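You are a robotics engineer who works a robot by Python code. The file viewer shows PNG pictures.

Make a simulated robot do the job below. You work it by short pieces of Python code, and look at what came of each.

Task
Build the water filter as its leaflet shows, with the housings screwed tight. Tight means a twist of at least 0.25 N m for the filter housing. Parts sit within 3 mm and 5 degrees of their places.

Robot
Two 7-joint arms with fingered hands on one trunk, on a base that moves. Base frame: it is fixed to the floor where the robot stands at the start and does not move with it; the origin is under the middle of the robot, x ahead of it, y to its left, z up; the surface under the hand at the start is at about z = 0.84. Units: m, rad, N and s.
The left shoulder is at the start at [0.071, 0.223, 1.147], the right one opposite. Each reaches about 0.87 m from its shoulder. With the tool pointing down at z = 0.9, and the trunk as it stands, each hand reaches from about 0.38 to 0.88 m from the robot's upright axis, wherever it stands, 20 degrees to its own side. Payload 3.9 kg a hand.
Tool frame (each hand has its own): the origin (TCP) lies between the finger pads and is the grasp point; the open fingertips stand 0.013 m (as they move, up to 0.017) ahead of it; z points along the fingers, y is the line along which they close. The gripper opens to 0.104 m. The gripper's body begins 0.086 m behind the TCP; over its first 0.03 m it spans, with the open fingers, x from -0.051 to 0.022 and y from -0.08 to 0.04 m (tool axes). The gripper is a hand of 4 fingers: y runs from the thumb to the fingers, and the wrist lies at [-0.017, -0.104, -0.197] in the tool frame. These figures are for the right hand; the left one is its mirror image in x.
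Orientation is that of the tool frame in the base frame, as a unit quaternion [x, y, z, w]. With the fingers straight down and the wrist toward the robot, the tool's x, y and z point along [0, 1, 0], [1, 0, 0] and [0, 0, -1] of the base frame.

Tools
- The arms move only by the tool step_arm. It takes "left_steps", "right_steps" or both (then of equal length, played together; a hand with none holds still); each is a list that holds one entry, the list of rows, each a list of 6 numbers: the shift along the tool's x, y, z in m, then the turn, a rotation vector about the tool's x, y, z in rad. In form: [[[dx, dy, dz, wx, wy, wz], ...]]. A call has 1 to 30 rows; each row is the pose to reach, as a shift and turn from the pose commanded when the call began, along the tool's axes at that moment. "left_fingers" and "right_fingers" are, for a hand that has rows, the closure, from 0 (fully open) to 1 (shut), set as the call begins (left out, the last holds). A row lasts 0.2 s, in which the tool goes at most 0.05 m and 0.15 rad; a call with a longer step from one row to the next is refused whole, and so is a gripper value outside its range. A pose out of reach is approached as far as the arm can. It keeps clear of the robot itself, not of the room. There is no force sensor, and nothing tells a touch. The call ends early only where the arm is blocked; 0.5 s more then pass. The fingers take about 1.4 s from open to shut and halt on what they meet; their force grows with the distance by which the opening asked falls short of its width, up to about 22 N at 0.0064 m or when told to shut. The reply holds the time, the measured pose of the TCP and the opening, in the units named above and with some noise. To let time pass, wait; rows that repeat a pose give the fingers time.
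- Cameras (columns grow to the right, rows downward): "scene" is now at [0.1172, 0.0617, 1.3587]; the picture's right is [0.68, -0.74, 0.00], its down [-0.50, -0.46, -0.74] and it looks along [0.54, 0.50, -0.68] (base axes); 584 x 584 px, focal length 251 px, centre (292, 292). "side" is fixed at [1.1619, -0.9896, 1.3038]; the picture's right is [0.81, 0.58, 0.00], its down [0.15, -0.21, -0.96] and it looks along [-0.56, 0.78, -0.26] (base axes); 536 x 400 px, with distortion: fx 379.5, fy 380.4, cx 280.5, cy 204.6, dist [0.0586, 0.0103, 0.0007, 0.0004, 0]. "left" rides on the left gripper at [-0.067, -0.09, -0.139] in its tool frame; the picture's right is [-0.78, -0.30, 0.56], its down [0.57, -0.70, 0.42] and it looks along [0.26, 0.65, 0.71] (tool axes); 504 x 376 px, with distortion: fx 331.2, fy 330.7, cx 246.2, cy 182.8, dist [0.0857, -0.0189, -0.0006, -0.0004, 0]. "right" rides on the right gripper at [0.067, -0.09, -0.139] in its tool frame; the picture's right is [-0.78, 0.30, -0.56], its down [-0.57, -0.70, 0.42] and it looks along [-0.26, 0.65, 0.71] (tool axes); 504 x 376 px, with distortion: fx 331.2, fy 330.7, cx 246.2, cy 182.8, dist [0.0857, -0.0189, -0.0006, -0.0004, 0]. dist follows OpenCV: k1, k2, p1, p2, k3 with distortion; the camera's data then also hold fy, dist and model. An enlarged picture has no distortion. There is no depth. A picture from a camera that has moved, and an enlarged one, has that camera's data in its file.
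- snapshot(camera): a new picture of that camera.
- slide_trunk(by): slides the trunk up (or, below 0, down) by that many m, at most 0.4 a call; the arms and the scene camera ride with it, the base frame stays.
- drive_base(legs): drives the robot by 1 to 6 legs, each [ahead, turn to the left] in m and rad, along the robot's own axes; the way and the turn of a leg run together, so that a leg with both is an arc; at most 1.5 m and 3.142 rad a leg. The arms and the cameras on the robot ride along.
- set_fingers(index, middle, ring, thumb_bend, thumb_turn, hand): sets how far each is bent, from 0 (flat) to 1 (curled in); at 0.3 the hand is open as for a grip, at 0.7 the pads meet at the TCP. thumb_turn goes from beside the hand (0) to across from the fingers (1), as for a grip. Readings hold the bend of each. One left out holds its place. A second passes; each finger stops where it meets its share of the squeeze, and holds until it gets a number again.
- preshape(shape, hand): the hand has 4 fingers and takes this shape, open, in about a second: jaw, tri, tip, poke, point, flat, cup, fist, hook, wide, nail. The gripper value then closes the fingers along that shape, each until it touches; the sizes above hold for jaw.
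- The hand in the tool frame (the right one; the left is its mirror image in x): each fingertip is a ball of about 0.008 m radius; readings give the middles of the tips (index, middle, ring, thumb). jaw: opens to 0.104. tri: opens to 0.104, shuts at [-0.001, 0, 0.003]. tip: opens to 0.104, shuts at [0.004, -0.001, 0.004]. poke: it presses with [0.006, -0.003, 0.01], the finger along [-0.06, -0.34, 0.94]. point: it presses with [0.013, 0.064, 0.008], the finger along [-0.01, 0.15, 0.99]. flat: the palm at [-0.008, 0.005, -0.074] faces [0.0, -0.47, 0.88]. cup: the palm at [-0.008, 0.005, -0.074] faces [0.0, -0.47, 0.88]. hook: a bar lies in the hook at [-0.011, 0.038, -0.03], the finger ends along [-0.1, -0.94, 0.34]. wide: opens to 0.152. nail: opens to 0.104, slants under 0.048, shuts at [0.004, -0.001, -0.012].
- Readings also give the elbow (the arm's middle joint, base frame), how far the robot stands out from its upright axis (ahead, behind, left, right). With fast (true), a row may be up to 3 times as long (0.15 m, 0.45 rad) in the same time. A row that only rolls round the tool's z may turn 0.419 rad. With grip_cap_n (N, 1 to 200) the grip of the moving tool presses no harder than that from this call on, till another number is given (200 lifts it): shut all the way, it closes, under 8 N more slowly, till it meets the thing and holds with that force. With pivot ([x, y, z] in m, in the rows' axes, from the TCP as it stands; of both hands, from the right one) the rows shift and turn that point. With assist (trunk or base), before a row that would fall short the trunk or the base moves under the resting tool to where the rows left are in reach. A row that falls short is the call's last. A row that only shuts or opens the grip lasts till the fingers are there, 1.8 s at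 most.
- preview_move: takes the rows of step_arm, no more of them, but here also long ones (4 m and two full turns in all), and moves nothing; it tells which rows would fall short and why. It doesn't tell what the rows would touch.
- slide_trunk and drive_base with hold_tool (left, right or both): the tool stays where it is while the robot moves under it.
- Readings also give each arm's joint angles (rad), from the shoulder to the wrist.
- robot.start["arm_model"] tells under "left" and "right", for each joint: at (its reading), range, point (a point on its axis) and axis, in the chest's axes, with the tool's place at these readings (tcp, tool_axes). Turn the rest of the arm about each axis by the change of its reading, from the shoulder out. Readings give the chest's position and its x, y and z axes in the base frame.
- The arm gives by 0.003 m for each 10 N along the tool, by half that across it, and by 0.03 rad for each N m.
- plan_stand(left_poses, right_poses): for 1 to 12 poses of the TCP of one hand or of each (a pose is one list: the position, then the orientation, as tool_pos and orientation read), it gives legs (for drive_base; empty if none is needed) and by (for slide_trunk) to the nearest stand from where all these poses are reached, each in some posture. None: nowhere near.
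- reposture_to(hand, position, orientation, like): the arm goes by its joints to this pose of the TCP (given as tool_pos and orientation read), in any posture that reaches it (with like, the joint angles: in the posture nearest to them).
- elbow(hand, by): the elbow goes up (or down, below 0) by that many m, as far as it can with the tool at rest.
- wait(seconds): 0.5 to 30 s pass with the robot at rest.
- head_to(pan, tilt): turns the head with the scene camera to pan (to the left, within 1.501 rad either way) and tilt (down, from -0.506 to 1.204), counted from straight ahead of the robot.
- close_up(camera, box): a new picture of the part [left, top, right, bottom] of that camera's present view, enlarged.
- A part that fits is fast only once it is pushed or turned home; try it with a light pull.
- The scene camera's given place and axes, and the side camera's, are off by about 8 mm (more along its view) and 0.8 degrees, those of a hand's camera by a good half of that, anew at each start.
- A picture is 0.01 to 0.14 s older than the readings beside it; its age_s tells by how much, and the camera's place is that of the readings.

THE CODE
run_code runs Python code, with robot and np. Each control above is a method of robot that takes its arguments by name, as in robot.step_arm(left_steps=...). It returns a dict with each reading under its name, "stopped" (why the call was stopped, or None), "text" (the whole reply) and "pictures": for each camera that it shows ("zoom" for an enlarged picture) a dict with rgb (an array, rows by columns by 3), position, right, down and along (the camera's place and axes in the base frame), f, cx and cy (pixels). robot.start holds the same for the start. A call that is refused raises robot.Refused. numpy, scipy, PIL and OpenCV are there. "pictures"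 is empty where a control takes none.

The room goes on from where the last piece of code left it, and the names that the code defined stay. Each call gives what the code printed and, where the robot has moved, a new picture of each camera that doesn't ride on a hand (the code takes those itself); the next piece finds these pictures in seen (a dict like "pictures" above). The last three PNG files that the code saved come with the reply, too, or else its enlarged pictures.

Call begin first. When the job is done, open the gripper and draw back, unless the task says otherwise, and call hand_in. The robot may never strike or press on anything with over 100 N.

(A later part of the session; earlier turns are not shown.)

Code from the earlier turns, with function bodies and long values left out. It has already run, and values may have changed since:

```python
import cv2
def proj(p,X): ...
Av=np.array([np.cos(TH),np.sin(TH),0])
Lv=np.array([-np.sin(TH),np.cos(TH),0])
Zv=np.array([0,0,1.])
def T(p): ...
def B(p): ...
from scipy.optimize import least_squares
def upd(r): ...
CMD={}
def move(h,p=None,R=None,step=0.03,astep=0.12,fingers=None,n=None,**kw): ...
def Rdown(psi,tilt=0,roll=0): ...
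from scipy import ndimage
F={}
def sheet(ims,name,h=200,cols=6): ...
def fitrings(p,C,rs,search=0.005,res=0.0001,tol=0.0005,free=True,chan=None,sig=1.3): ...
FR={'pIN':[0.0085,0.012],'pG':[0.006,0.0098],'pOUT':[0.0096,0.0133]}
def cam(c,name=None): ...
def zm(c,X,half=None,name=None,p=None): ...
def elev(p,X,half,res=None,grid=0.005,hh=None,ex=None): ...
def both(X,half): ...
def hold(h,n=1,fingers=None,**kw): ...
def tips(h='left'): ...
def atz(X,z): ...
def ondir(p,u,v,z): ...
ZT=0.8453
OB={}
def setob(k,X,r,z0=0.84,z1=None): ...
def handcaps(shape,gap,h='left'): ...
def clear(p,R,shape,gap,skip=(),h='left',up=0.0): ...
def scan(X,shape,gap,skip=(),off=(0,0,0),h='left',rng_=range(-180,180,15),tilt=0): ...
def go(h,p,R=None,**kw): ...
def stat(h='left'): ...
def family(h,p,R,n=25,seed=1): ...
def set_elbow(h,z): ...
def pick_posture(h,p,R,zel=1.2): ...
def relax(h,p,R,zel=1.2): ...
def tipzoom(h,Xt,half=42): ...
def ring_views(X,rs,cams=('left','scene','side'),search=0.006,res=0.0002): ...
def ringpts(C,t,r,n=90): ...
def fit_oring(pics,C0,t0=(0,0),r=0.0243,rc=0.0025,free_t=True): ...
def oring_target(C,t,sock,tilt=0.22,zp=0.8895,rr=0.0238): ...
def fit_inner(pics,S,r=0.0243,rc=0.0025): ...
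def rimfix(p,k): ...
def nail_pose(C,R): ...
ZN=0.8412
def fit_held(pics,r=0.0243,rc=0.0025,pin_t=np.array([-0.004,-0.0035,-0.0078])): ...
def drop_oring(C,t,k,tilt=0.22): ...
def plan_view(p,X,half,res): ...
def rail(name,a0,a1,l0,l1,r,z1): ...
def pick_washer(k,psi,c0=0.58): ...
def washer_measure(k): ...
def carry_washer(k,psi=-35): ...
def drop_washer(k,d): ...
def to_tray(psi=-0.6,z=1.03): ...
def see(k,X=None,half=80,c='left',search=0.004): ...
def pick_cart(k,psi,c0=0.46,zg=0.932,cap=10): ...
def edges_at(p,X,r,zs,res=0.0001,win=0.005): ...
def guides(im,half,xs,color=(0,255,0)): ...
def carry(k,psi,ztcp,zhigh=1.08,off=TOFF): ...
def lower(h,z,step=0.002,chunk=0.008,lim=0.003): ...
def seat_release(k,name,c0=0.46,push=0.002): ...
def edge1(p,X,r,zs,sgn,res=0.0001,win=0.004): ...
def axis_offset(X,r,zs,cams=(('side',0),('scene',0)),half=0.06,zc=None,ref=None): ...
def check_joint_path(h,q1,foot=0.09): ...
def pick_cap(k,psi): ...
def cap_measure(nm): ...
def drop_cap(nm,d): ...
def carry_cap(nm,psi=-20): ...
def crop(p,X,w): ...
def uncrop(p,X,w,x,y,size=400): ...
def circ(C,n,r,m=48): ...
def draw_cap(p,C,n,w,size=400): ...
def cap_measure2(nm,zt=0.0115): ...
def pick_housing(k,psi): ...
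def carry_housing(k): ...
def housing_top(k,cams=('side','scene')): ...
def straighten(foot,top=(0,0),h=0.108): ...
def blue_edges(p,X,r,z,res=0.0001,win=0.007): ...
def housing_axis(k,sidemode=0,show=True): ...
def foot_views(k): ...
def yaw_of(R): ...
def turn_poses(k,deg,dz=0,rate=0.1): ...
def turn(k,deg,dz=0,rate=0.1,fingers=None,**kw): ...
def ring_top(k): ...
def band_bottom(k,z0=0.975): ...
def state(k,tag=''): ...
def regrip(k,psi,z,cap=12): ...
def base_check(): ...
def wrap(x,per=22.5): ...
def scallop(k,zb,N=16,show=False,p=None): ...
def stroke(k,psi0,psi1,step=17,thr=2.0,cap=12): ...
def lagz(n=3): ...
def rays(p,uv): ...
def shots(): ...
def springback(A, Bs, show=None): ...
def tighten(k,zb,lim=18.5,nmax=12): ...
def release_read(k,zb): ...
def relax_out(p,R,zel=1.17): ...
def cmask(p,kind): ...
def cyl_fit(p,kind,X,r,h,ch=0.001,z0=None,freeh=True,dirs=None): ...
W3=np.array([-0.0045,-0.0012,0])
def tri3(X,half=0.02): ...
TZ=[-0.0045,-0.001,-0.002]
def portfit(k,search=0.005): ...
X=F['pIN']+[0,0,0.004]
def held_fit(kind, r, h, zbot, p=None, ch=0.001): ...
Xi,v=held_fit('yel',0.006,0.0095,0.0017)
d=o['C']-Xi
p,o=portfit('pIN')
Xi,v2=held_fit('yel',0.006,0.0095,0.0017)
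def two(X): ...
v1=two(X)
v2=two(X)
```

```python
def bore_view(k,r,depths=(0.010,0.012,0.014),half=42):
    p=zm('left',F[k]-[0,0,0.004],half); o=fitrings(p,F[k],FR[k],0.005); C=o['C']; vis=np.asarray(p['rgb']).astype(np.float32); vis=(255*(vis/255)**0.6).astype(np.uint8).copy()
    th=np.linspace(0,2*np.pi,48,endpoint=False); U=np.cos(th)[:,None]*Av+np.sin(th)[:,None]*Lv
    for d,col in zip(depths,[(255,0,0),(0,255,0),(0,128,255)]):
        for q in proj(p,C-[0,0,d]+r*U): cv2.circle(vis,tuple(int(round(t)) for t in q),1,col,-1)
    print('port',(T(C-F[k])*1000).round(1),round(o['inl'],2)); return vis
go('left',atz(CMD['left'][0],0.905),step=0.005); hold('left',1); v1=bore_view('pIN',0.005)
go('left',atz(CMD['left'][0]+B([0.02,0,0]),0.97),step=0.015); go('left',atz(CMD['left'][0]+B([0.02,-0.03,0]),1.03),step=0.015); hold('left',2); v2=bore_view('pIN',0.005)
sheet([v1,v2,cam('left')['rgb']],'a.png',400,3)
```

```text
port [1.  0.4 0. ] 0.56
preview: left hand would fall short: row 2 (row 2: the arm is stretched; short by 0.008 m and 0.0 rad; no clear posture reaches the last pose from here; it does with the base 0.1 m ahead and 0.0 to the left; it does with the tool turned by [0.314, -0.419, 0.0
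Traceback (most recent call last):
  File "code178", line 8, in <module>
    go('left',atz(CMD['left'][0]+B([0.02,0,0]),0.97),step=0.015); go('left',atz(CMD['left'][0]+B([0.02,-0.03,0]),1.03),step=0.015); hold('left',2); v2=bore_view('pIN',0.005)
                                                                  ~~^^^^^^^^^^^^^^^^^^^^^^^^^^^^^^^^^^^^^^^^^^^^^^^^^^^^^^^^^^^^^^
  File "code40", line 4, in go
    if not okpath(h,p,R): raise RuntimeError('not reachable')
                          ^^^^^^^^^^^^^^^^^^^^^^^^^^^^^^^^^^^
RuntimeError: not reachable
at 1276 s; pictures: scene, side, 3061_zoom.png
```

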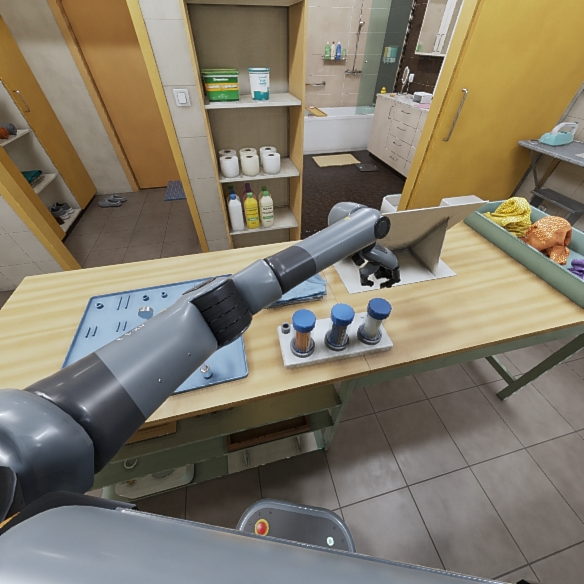

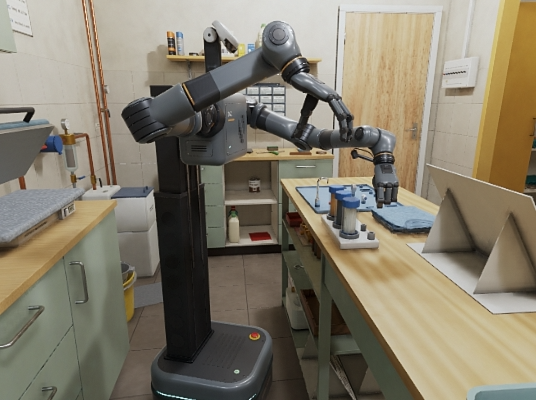

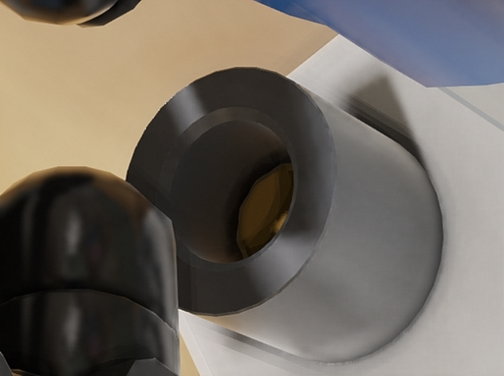

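```python
hold('left',1); v2=bore_view('pIN',0.005)
sheet([v1,cv2.resize(v2[94:282,126:378],(504,376),interpolation=cv2.INTER_CUBIC)],'a.png',600,2)
```

```text
port [ 1.3 -0.4  0. ] 0.87
at 1276 s; pictures: scene, side, a.png
```

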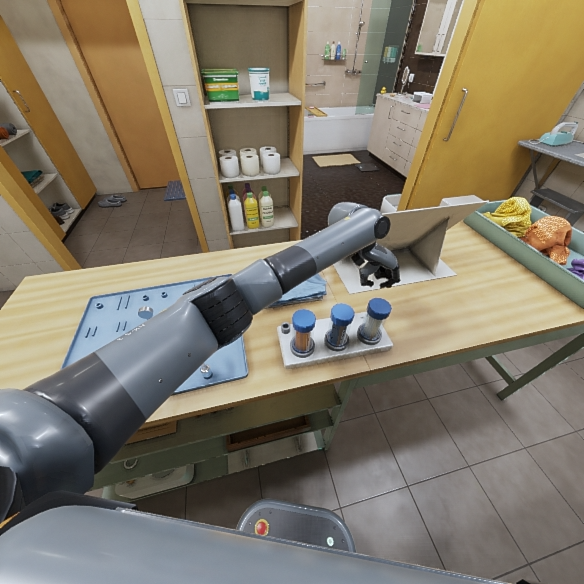

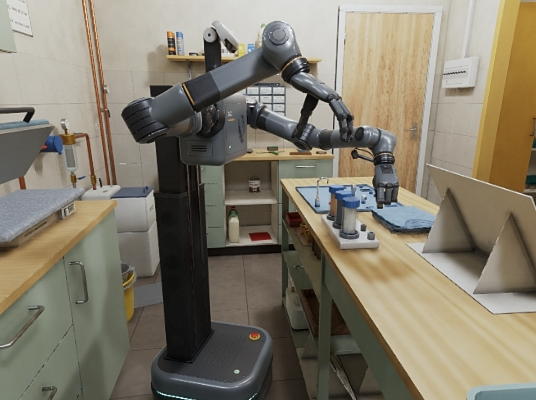

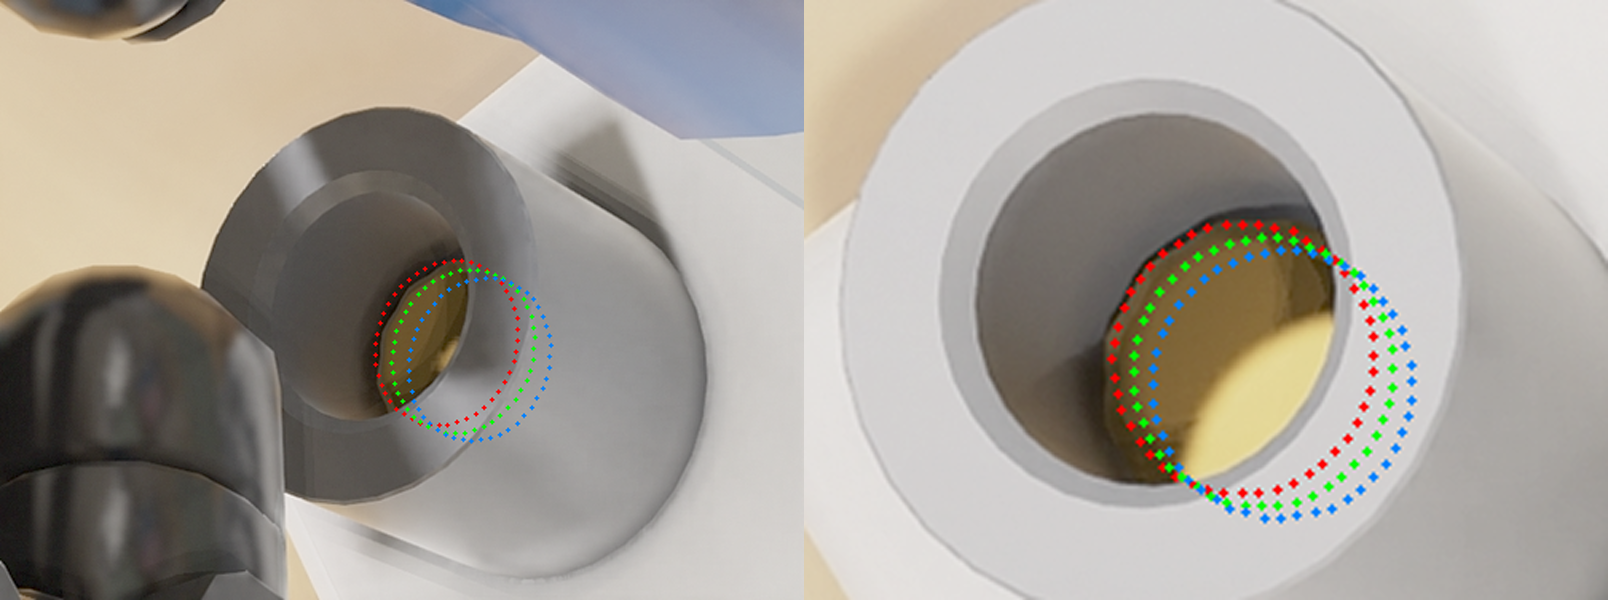

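```python
go('left',B([0.66,-0.36,1.04]),step=0.02); go('left',B([0.70,-0.10,1.05]),Rdown(-1.0),step=0.03); stat()
R=Rdown(np.radians(-35)); Pr=F['red']-R@W3; hold('left',1,0.79); OB.pop('yel')
print(clear(atz(Pr,ZN+0.006),R,'nail',0.022,('red',),up=0.2),clear(atz(Pr+B([0.015,0.015,0]),0.9),R,'nail',0.022,('red',),up=0.2))
go('left',atz(Pr+B([0.015,0.015,0]),1.03),R,step=0.025); stat()
go('left',atz(Pr+B([0.015,0.015,0]),0.93),R,step=0.02); hold('left',1); stat()
X=atz(F['red'],0.93); sheet([cam('left')['rgb'],zm('side',X,60)['rgb'],zm('scene',X,60)['rgb']],'a.png',400,3)
```

```text
tcp [ 0.6991 -0.1001  1.0505] cmd [ 0.7  -0.1   1.05] gap 0.0135 tips [[-8.5, 14.2, -11.7], [10.9, -3.3, -46.4], [30.2, -7.7, -53.6], [0.1, -16.8, -12.9]] elbow [0.4638 0.2567 1.1044] q [ 0.585  0.873 -0.387  2.002  1.023 -1.37   0.197]
(0.0121, 'tap_3') (0.0365, 'tap_3')
tcp [0.6386 0.1059 1.0294] cmd [0.6396 0.107  1.03  ] gap 0.0206 tips [[-9.3, 17.3, -11.1], [10.9, -3.3, -46.4], [30.2, -7.7, -53.6], [0.8, -19.6, -13.2]] elbow [0.3055 0.3811 1.0947] q [-0.223  1.007  0.258  2.396  0.991 -1.349  0.3  ]
tcp [0.6384 0.1061 0.9281] cmd [0.6396 0.107  0.93  ] gap 0.0206 tips [[-9.3, 17.3, -11.1], [10.9, -3.3, -46.4], [30.2, -7.7, -53.6], [0.8, -19.6, -13.2]] elbow [0.2717 0.3696 1.0692] q [-0.307  0.913  0.049  2.292  0.768 -1.133  0.237]
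at 1285 s; pictures: scene, side, a.png
```

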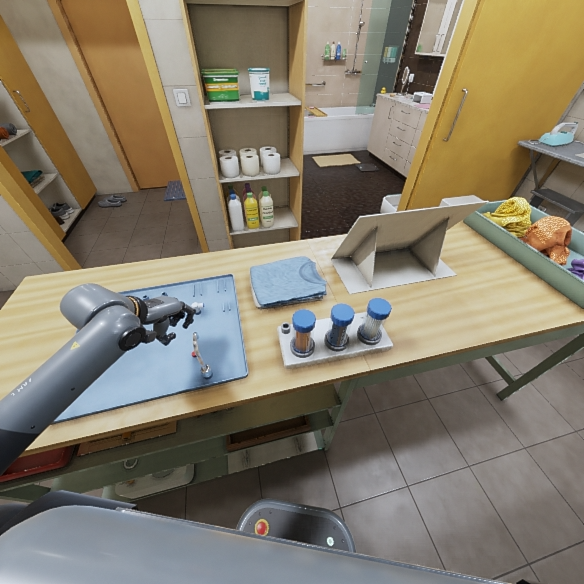

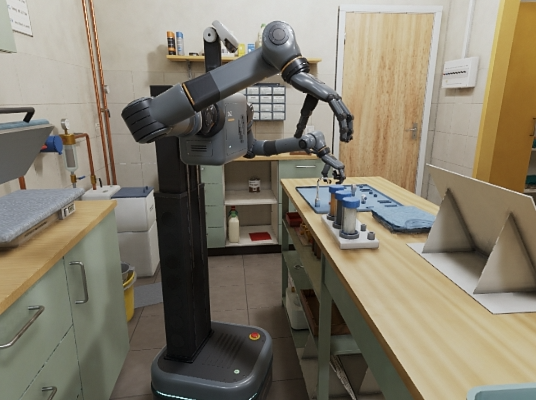

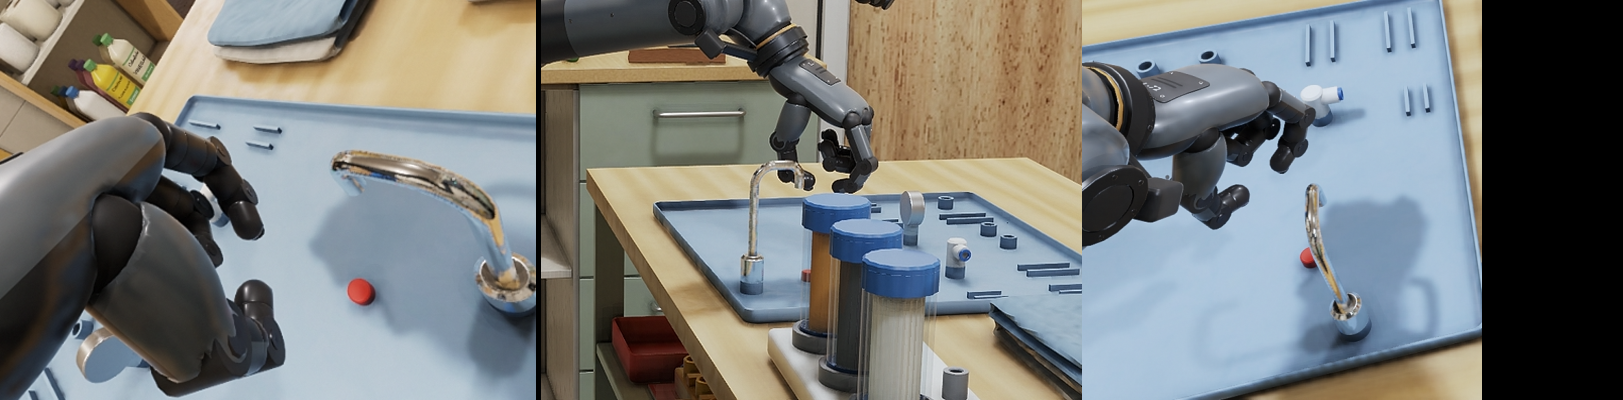

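```python
go('left',atz(Pr+B([0.008,0.008,0]),0.88),R,step=0.015); go('left',atz(Pr+B([0.002,0.002,0]),0.866),R,step=0.008); hold('left',2); stat()
X=atz(F['red'],ZT+0.0095); pl=zm('left',X,42); Y1,v=cyl_fit(pl,'red',F['red'],0.0075,0.0095)
o=fitrings(pl,X,[0.0066],0.004); print(T(o['C']-X),o['r'],o['inl'])
sheet([v,cam('left')['rgb'],zm('scene',atz(X,0.92),45)['rgb']],'a.png',400,3)
```

```text
tcp [0.6244 0.0933 0.8657] cmd [0.6266 0.094  0.866 ] gap 0.0206 tips [[-9.3, 17.3, -11.1], [10.9, -3.3, -46.4], [30.2, -7.7, -53.6], [0.8, -19.6, -13.2]] elbow [0.2556 0.3565 1.0507] q [-0.335  0.829 -0.096  2.217  0.604 -1.014  0.232]
red offset mm [0.34 1.03] r 7.61 h 8.83 rms 1.2
[-0.0001  0.001   0.    ] [0.0068] 0.7083333333333334
at 1287 s; pictures: scene, side, a.png
```

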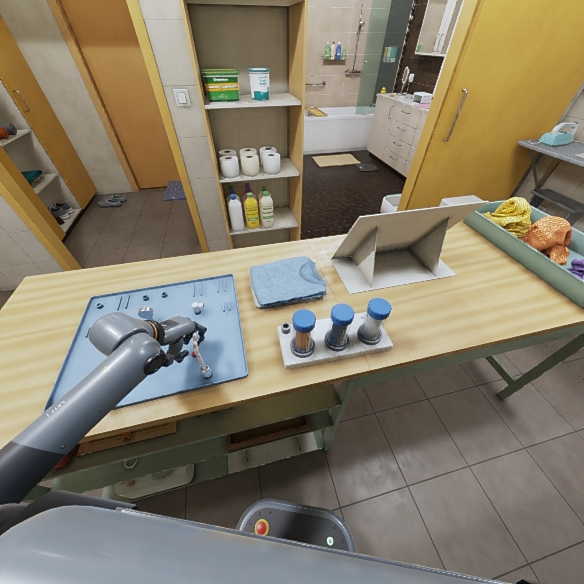

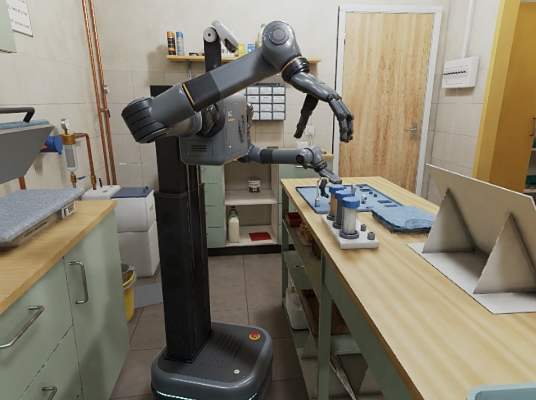

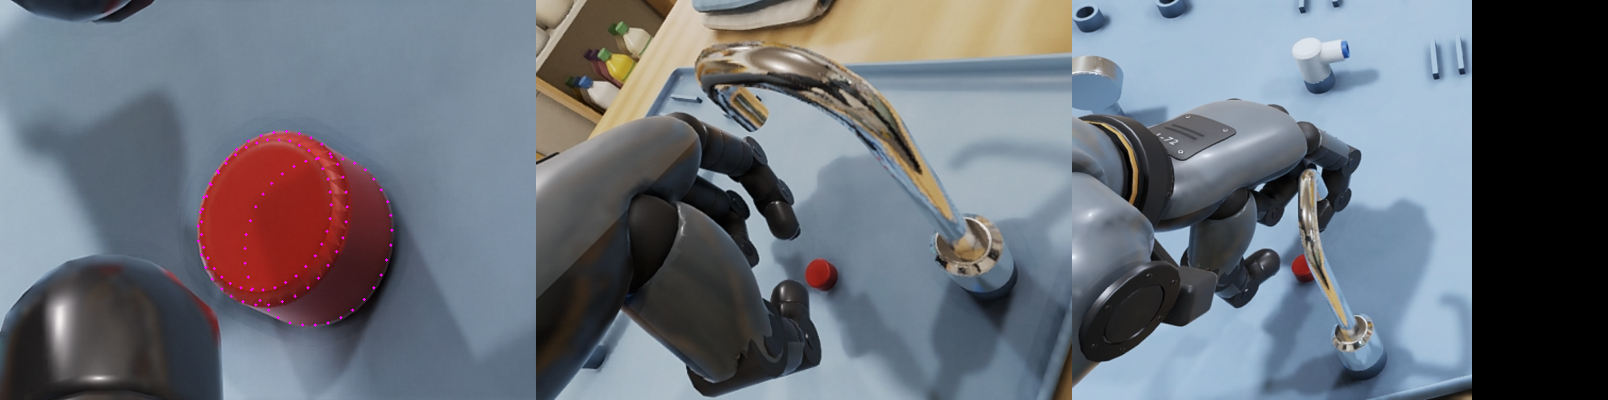

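```python
F['red']=atz(F['red']+B([-0.0002,0.001,0]),ZT+0.0095); Pr=F['red']-R@W3
go('left',atz(Pr,ZN+0.0135),R,step=0.005); hold('left',2)
pl=zm('left',X,42); Y1,v=cyl_fit(pl,'red',F['red'],0.0075,0.0095); o=fitrings(pl,F['red'],[0.0067],0.004); print(T(o['C']-F['red']),o['r'],o['inl'])
if o['inl']>0.5 and np.linalg.norm(o['C']-F['red'])<0.002: F['red']=o['C']; Pr=F['red']-R@W3
go('left',atz(Pr,ZN+0.006),R,step=0.003); hold('left',1); hold('left',1,0.84); hold('left',2); stat()
sheet([v]+tri3(F['red']),'a.png',376,2)
```

```text
red offset mm [0.74 0.33] r 7.63 h 8.98 rms 1.15
[0.0003 0.0004 0.    ] [0.0068] 0.7666666666666667
tcp [0.6241 0.0932 0.8468] cmd [0.6247 0.0934 0.8472] gap 0.0171 tips [[-8.1, 15.2, -12.8], [11.2, -3.9, -45.8], [29.3, -7.2, -54.0], [-0.6, -16.4, -13.0]] elbow [0.2523 0.3547 1.0471] q [-0.337  0.806 -0.131  2.18   0.571 -0.976  0.222]
at 1291 s; pictures: scene, side, a.png
```

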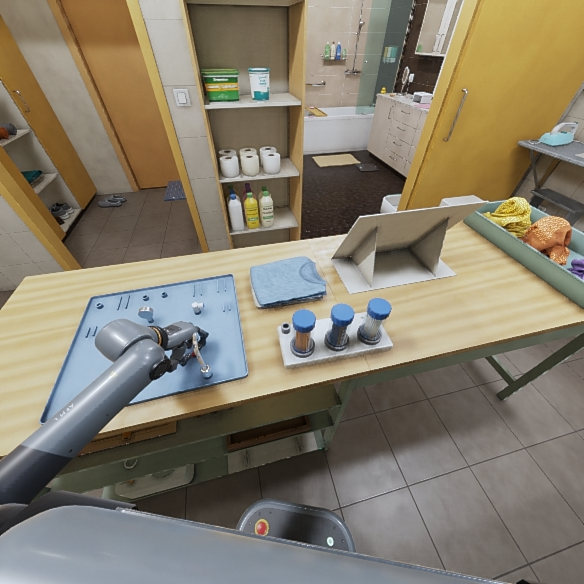

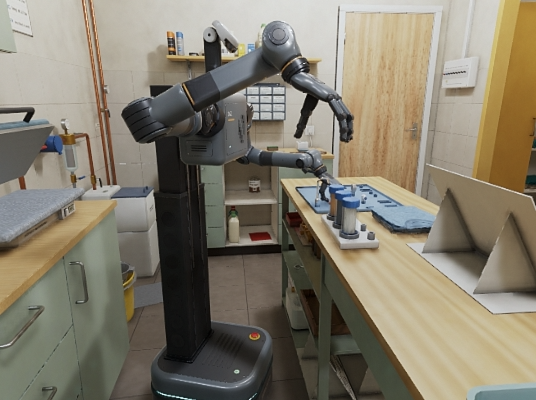

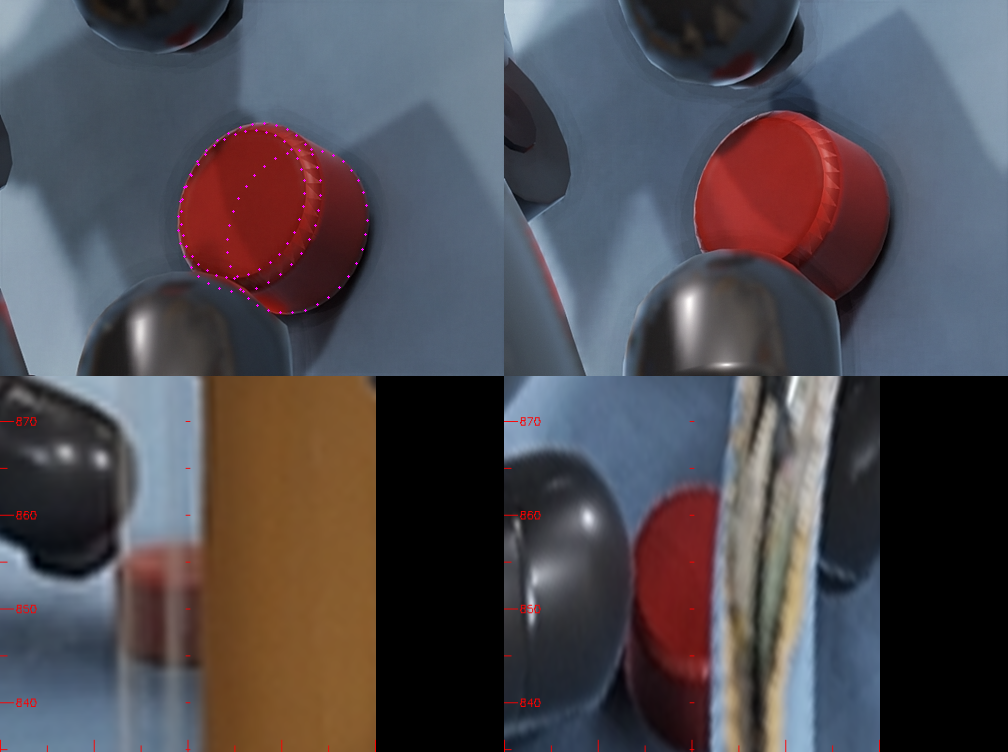

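```python
move('left',CMD['left'][0]-[0,0,0.0005],n=1); hold('left',1)
hold('left',1,1.0,grip_cap_n=4); hold('left',3); stat(); t0=tipzoom('left',TZ,42); ZB_red=CMD['left'][0][2]-ZT
move('left',CMD['left'][0]+[0,0,0.012],step=0.003); hold('left',2); t1=tipzoom('left',TZ,42)
go('left',atz(CMD['left'][0]+B([0.012,0.012,0]),0.885),step=0.008); upd(robot.wait(seconds=2)); t2=tipzoom('left',TZ,42); stat()
X=CMD['left'][0]+R@W3
sheet([t0['rgb'],t1['rgb'],t2['rgb'],elev(zm('side',X),X,0.02),elev(zm('scene',X),X,0.02)],'a.png',376,3)
```

```text
tcp [0.6242 0.0916 0.8465] cmd [0.6247 0.0934 0.8467] gap 0.0095 tips [[-8.0, 10.6, -11.6], [11.3, -3.2, -52.9], [30.1, -5.8, -61.0], [-1.1, -13.8, -12.7]] elbow [0.2523 0.3547 1.0471] q [-0.335  0.806 -0.133  2.176  0.571 -0.974  0.222]
tcp [0.636  0.1057 0.8845] cmd [0.6367 0.1054 0.885 ] gap 0.0094 tips [[-8.0, 10.6, -11.6], [11.3, -3.2, -52.9], [30.1, -5.8, -61.0], [-1.1, -13.8, -12.7]] elbow [0.2612 0.365  1.0561] q [-0.328  0.867 -0.038  2.225  0.681 -1.038  0.215]
at 1299 s; pictures: scene, side, a.png
```

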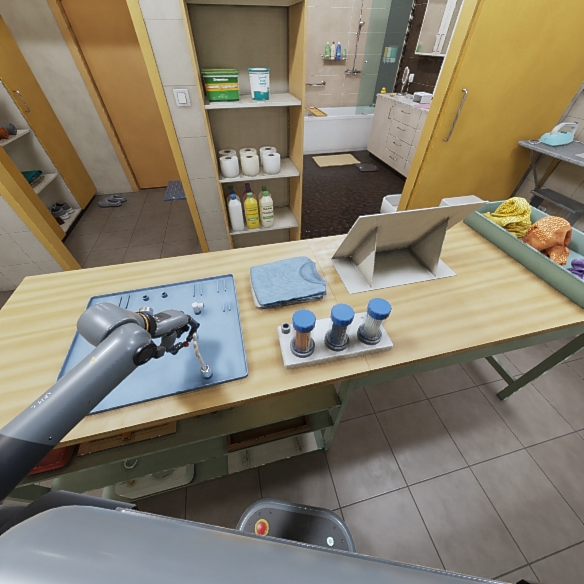

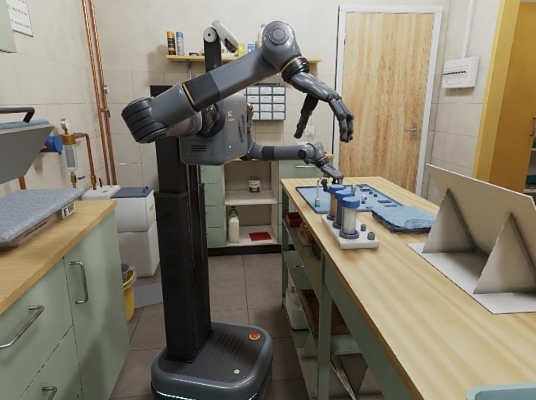

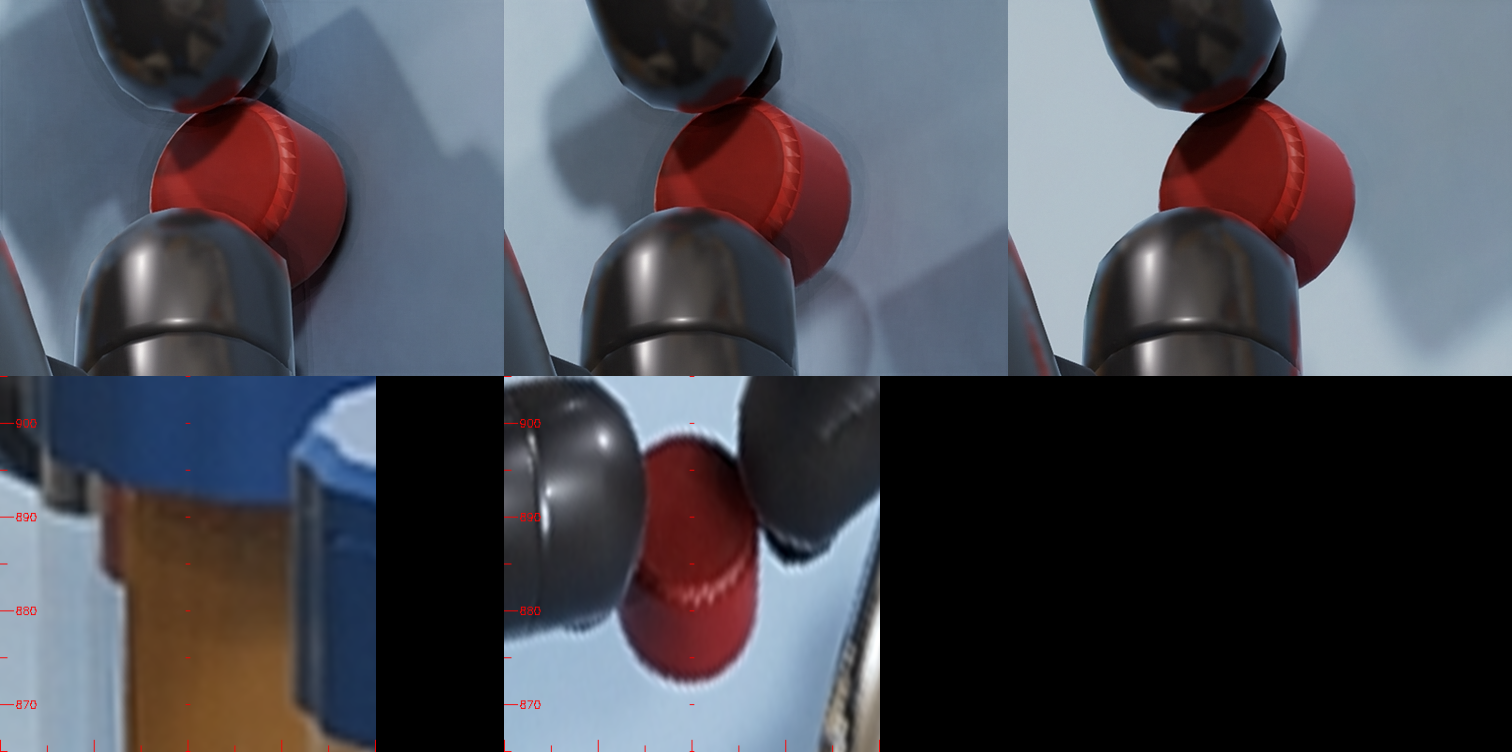

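```python
go('left',B([0.655,0.115,0.96]),step=0.02); go('left',B([0.68,0.10,1.02]),step=0.025)
R=Rdown(np.radians(-65)); P=F['pOUT']-R@W3; OB.pop('red')
print(clear(atz(P,0.887),R,'nail',0.016,('pOUT',),up=0.2))
go('left',B([0.68,-0.08,1.03]),Rdown(-1.0),step=0.025); go('left',atz(P+B([0.008,0.004,0]),1.02),R,step=0.025); stat()
go('left',atz(P+B([0.004,0.002,0]),0.94),R,step=0.02); go('left',atz(P,0.904),R,step=0.008); hold('left',2); stat()
p,o=portfit('pOUT'); Xi,v=held_fit('red',0.0076,0.0088,0.0010); print(T(o['C']-Xi)*1000); X=F['pOUT']+[0,0,0.004]
sheet([v,o['vis'],guides(elev(zm('scene',X),X,0.025),0.025,[-0.013,-0.0076,0.0076,0.013])],'a.png',401,3)
```

```text
(0.0243, 'H3')
tcp [ 0.6357 -0.1597  1.0187] cmd [ 0.6368 -0.1585  1.02  ] gap 0.0087 tips [[-7.8, 11.3, -11.5], [11.3, -3.2, -52.9], [30.1, -5.8, -61.0], [-0.2, -14.5, -12.8]] elbow [0.4636 0.2371 1.083 ] q [ 0.585  0.791 -0.538  2.093  0.934 -1.346  0.244]
tcp [ 0.6277 -0.163   0.9041] cmd [ 0.6288 -0.1625  0.904 ] gap 0.0085 tips [[-7.8, 11.3, -11.5], [11.3, -3.2, -52.9], [30.1, -5.8, -61.0], [-0.2, -14.5, -12.8]] elbow [0.4272 0.2451 1.0489] q [ 0.431  0.728 -0.681  1.979  0.742 -1.119  0.187]
port by hand cam mm [0.75 0.17 0.  ] [ 9.18 13.35] 0.44
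held offset mm [-0.24  1.09] rms 1.41
[  0.9903  -0.9146 -12.118 ]
at 1308 s; pictures: scene, side, a.png
```

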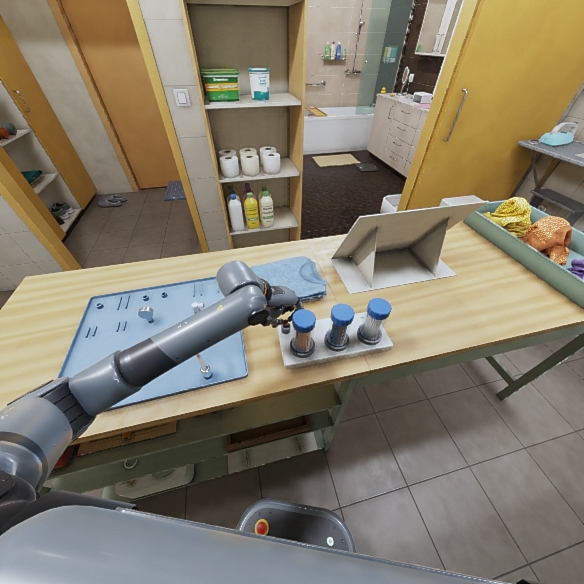

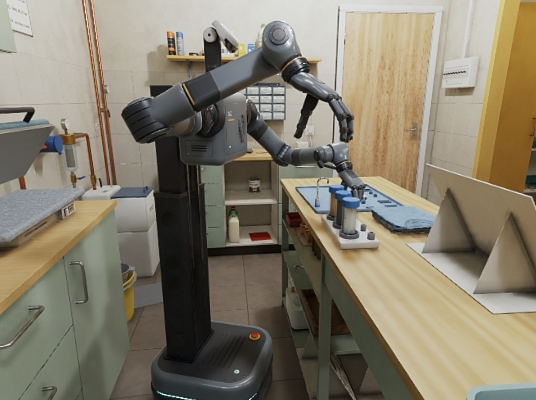

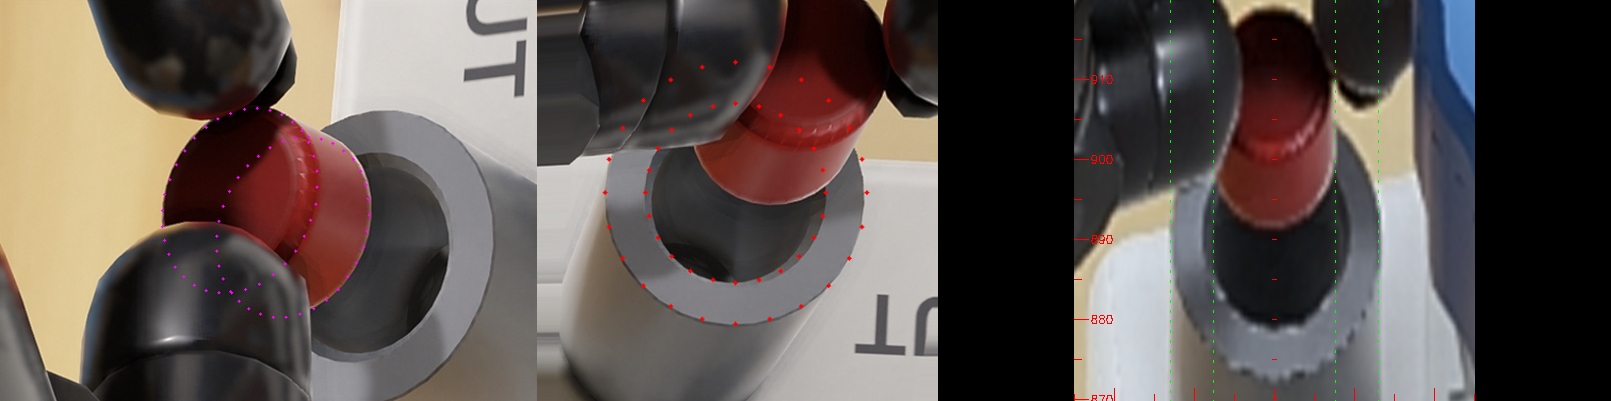

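```python
move('left',CMD['left'][0]+B([0.0008,-0.0006,-0.0095]),step=0.003); hold('left',2); stat()
p,o=portfit('pOUT'); Xi,v=held_fit('red',0.0076,0.0088,0.0010); print(T(o['C']-Xi)*1000)
Xt=Xi+[0,0,0.0095]; o2=fitrings(p,Xt,[0.0068],0.002); print('top ring',T(o2['C']-o['C'])*1000,o2['r'],o2['inl'])
sheet([v,o['vis'],guides(elev(zm('scene',X),X,0.025),0.025,[-0.013,-0.0076,0.0076,0.013])],'a.png',401,3)
```

```text
tcp [ 0.6284 -0.1649  0.8937] cmd [ 0.6296 -0.1631  0.8945] gap 0.0096 tips [[-7.4, 11.5, -11.2], [11.3, -3.2, -52.9], [30.1, -5.8, -61.0], [-0.9, -13.9, -13.6]] elbow [0.4279 0.242  1.0478] q [ 0.424  0.721 -0.691  1.96   0.731 -1.1    0.18 ]
port by hand cam mm [ 0.96 -0.22  0.  ] [ 9.38 13.47] 0.38
held offset mm [-0.49  0.14] rms 0.48
[ 0.6565  0.2479 -2.618 ]
top ring [-2.7215 -0.2794 12.118 ] [0.0067] 0.525
at 1310 s; pictures: scene, side, a.png
```

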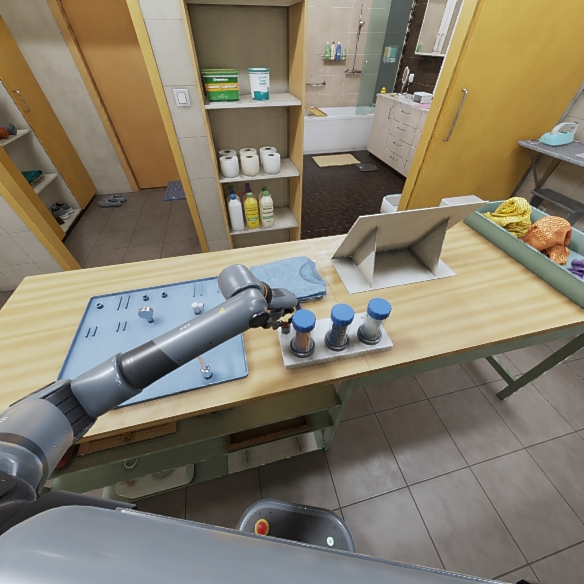

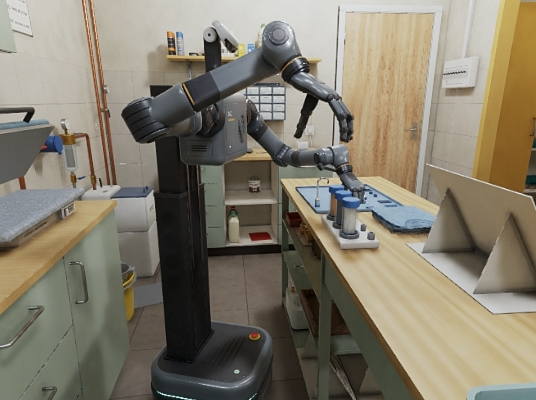

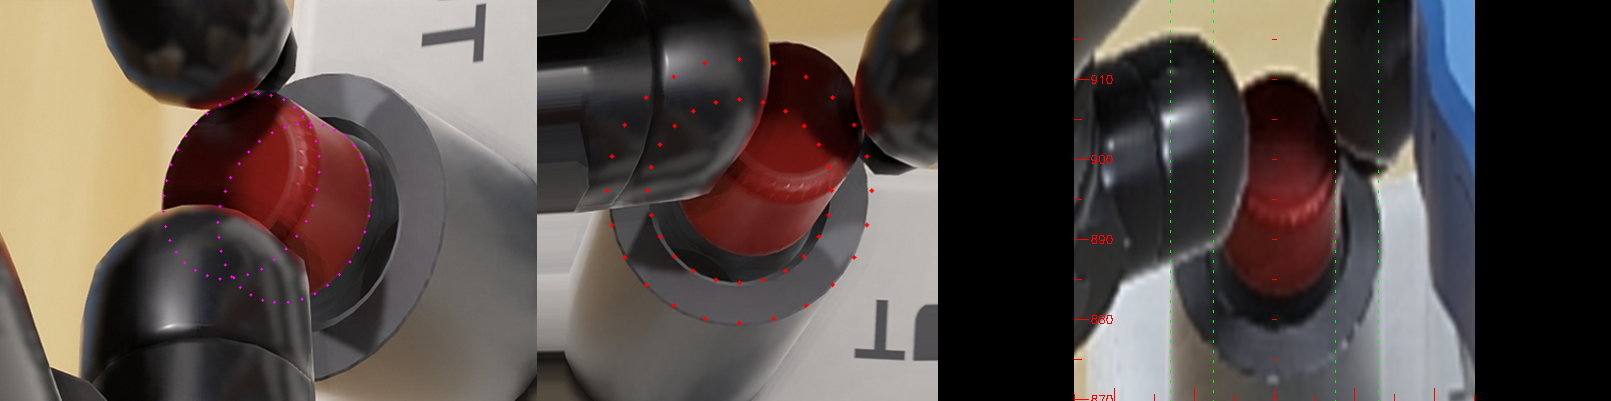

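```python
def two(X): return [zm('left',X,42)['rgb'],guides(elev(zm('scene',X),X,0.025),0.025,[-0.013,0.013])]
move('left',CMD['left'][0]+B([0.0003,0.00035,-0.0018]),n=2); hold('left',1); v1=two(X)
lower('left',0.8905,step=0.0008,chunk=0.0025); hold('left',1); v2=two(X); stat()
sheet([v1[0],v2[0],v1[1],v2[1]],'a.png',401,2)
```

```text
z 0.8905 lag -1.1 tipz [-11.9 -52.9 -61.  -13.6]
tcp [ 0.6292 -0.1636  0.8891] cmd [ 0.6299 -0.1627  0.8905] gap 0.0095 tips [[-8.2, 10.8, -11.9], [11.3, -3.2, -52.9], [30.1, -5.8, -61.0], [-0.9, -13.9, -13.6]] elbow [0.427  0.2427 1.0442] q [ 0.422  0.717 -0.696  1.951  0.726 -1.091  0.176]
at 1312 s; pictures: scene, side, a.png
```

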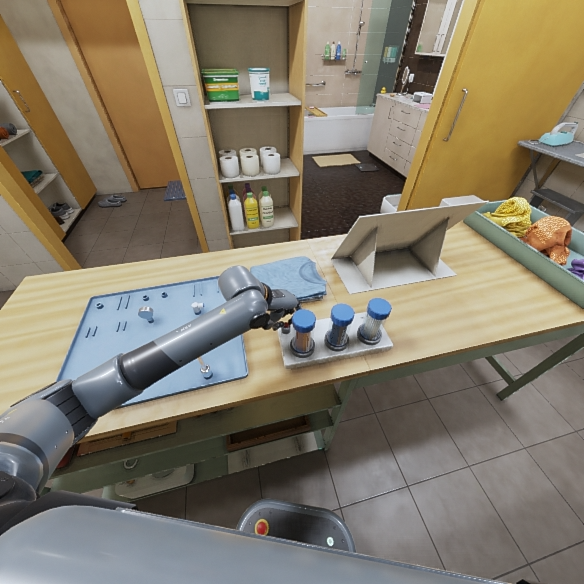

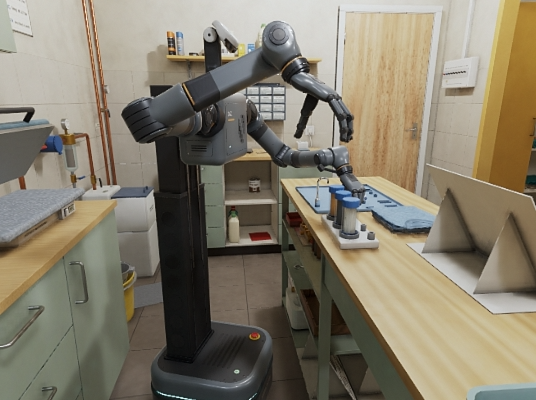

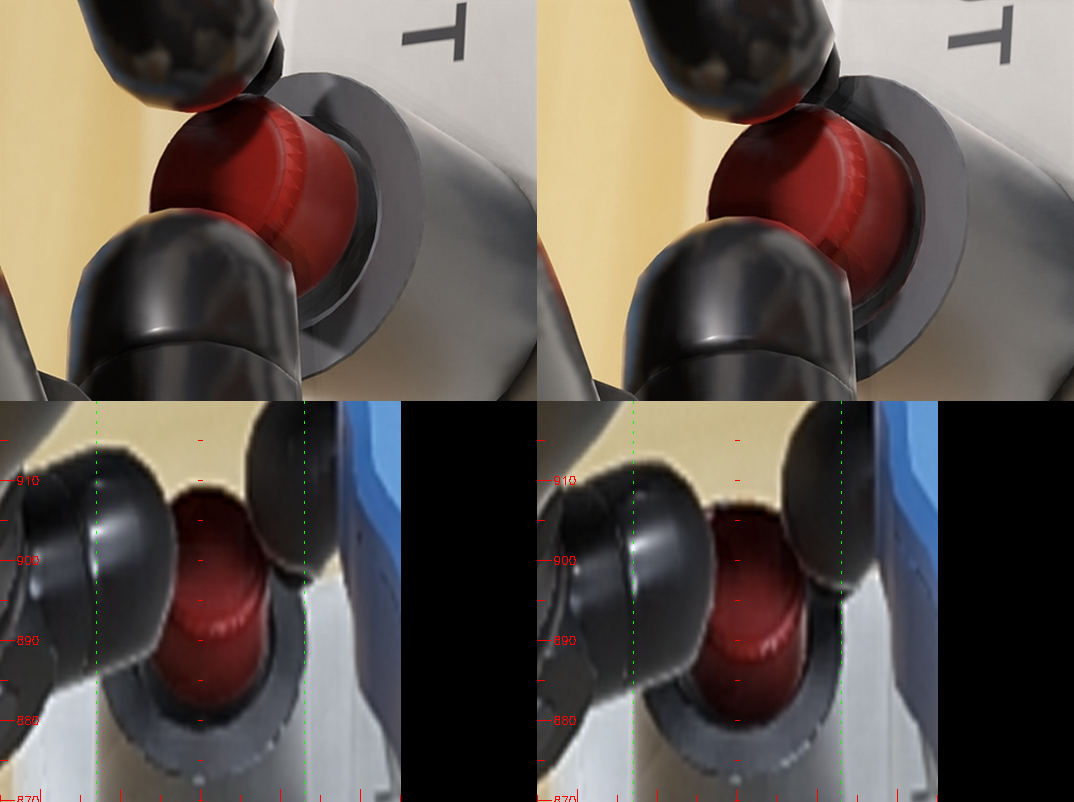

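```python
lower('left',0.8876,step=0.0008,chunk=0.003); hold('left',1); v1=two(X); stat()
sheet([v1[0],v1[1],tipzoom('left',TZ,42)['rgb']],'a.png',401,3)
```

```text
z 0.8876 lag -1.0 tipz [-11.9 -52.9 -61.  -13.6]
tcp [ 0.6277 -0.1634  0.8866] cmd [ 0.6299 -0.1627  0.8876] gap 0.0095 tips [[-8.2, 10.8, -11.9], [11.3, -3.2, -52.9], [30.1, -5.8, -61.0], [-0.9, -13.9, -13.6]] elbow [0.424  0.242  1.0455] q [ 0.417  0.716 -0.698  1.948  0.723 -1.086  0.176]
at 1313 s; pictures: scene, side, a.png
```

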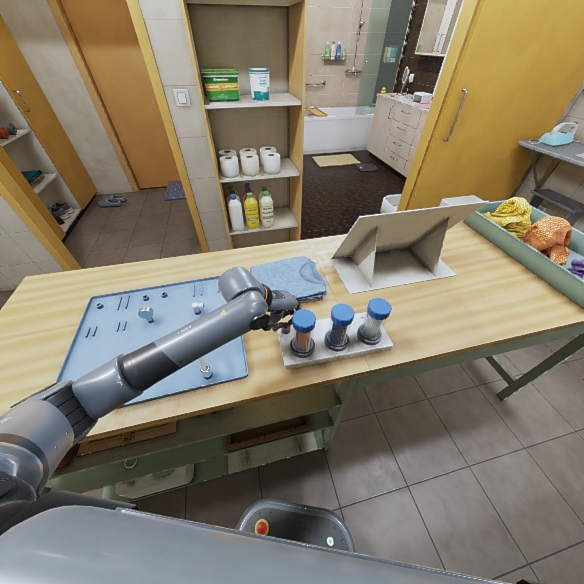

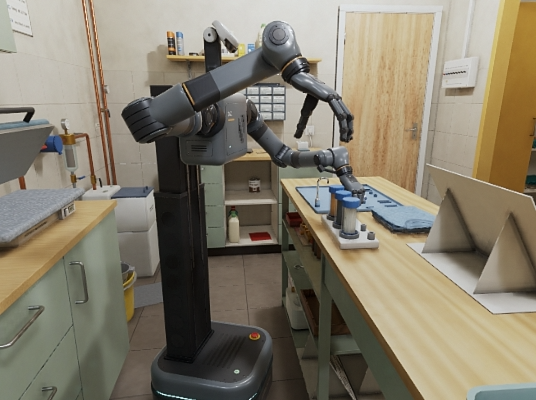

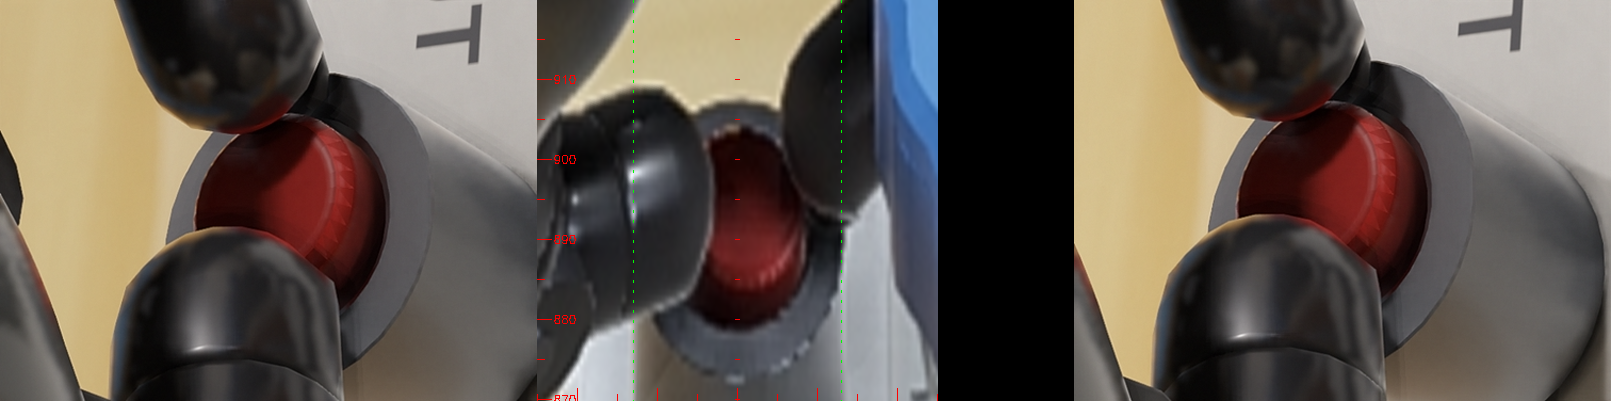

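```python
hold('left',1,0.83); hold('left',3)
go('left',atz(CMD['left'][0],0.905),step=0.005); hold('left',1); v1=bore_view('pOUT',0.0067)
go('left',atz(CMD['left'][0]+B([0.03,-0.015,0]),0.99),step=0.015); hold('left',2); v2=bore_view('pOUT',0.0067)
sheet([v1,cv2.resize(v2[94:282,126:378],(504,376),interpolation=cv2.INTER_CUBIC)],'a.png',600,2)
```

```text
port [0.7 0.9 0. ] 0.61
port [0.9 0.2 0. ] 0.79
at 1319 s; pictures: scene, side, a.png
```

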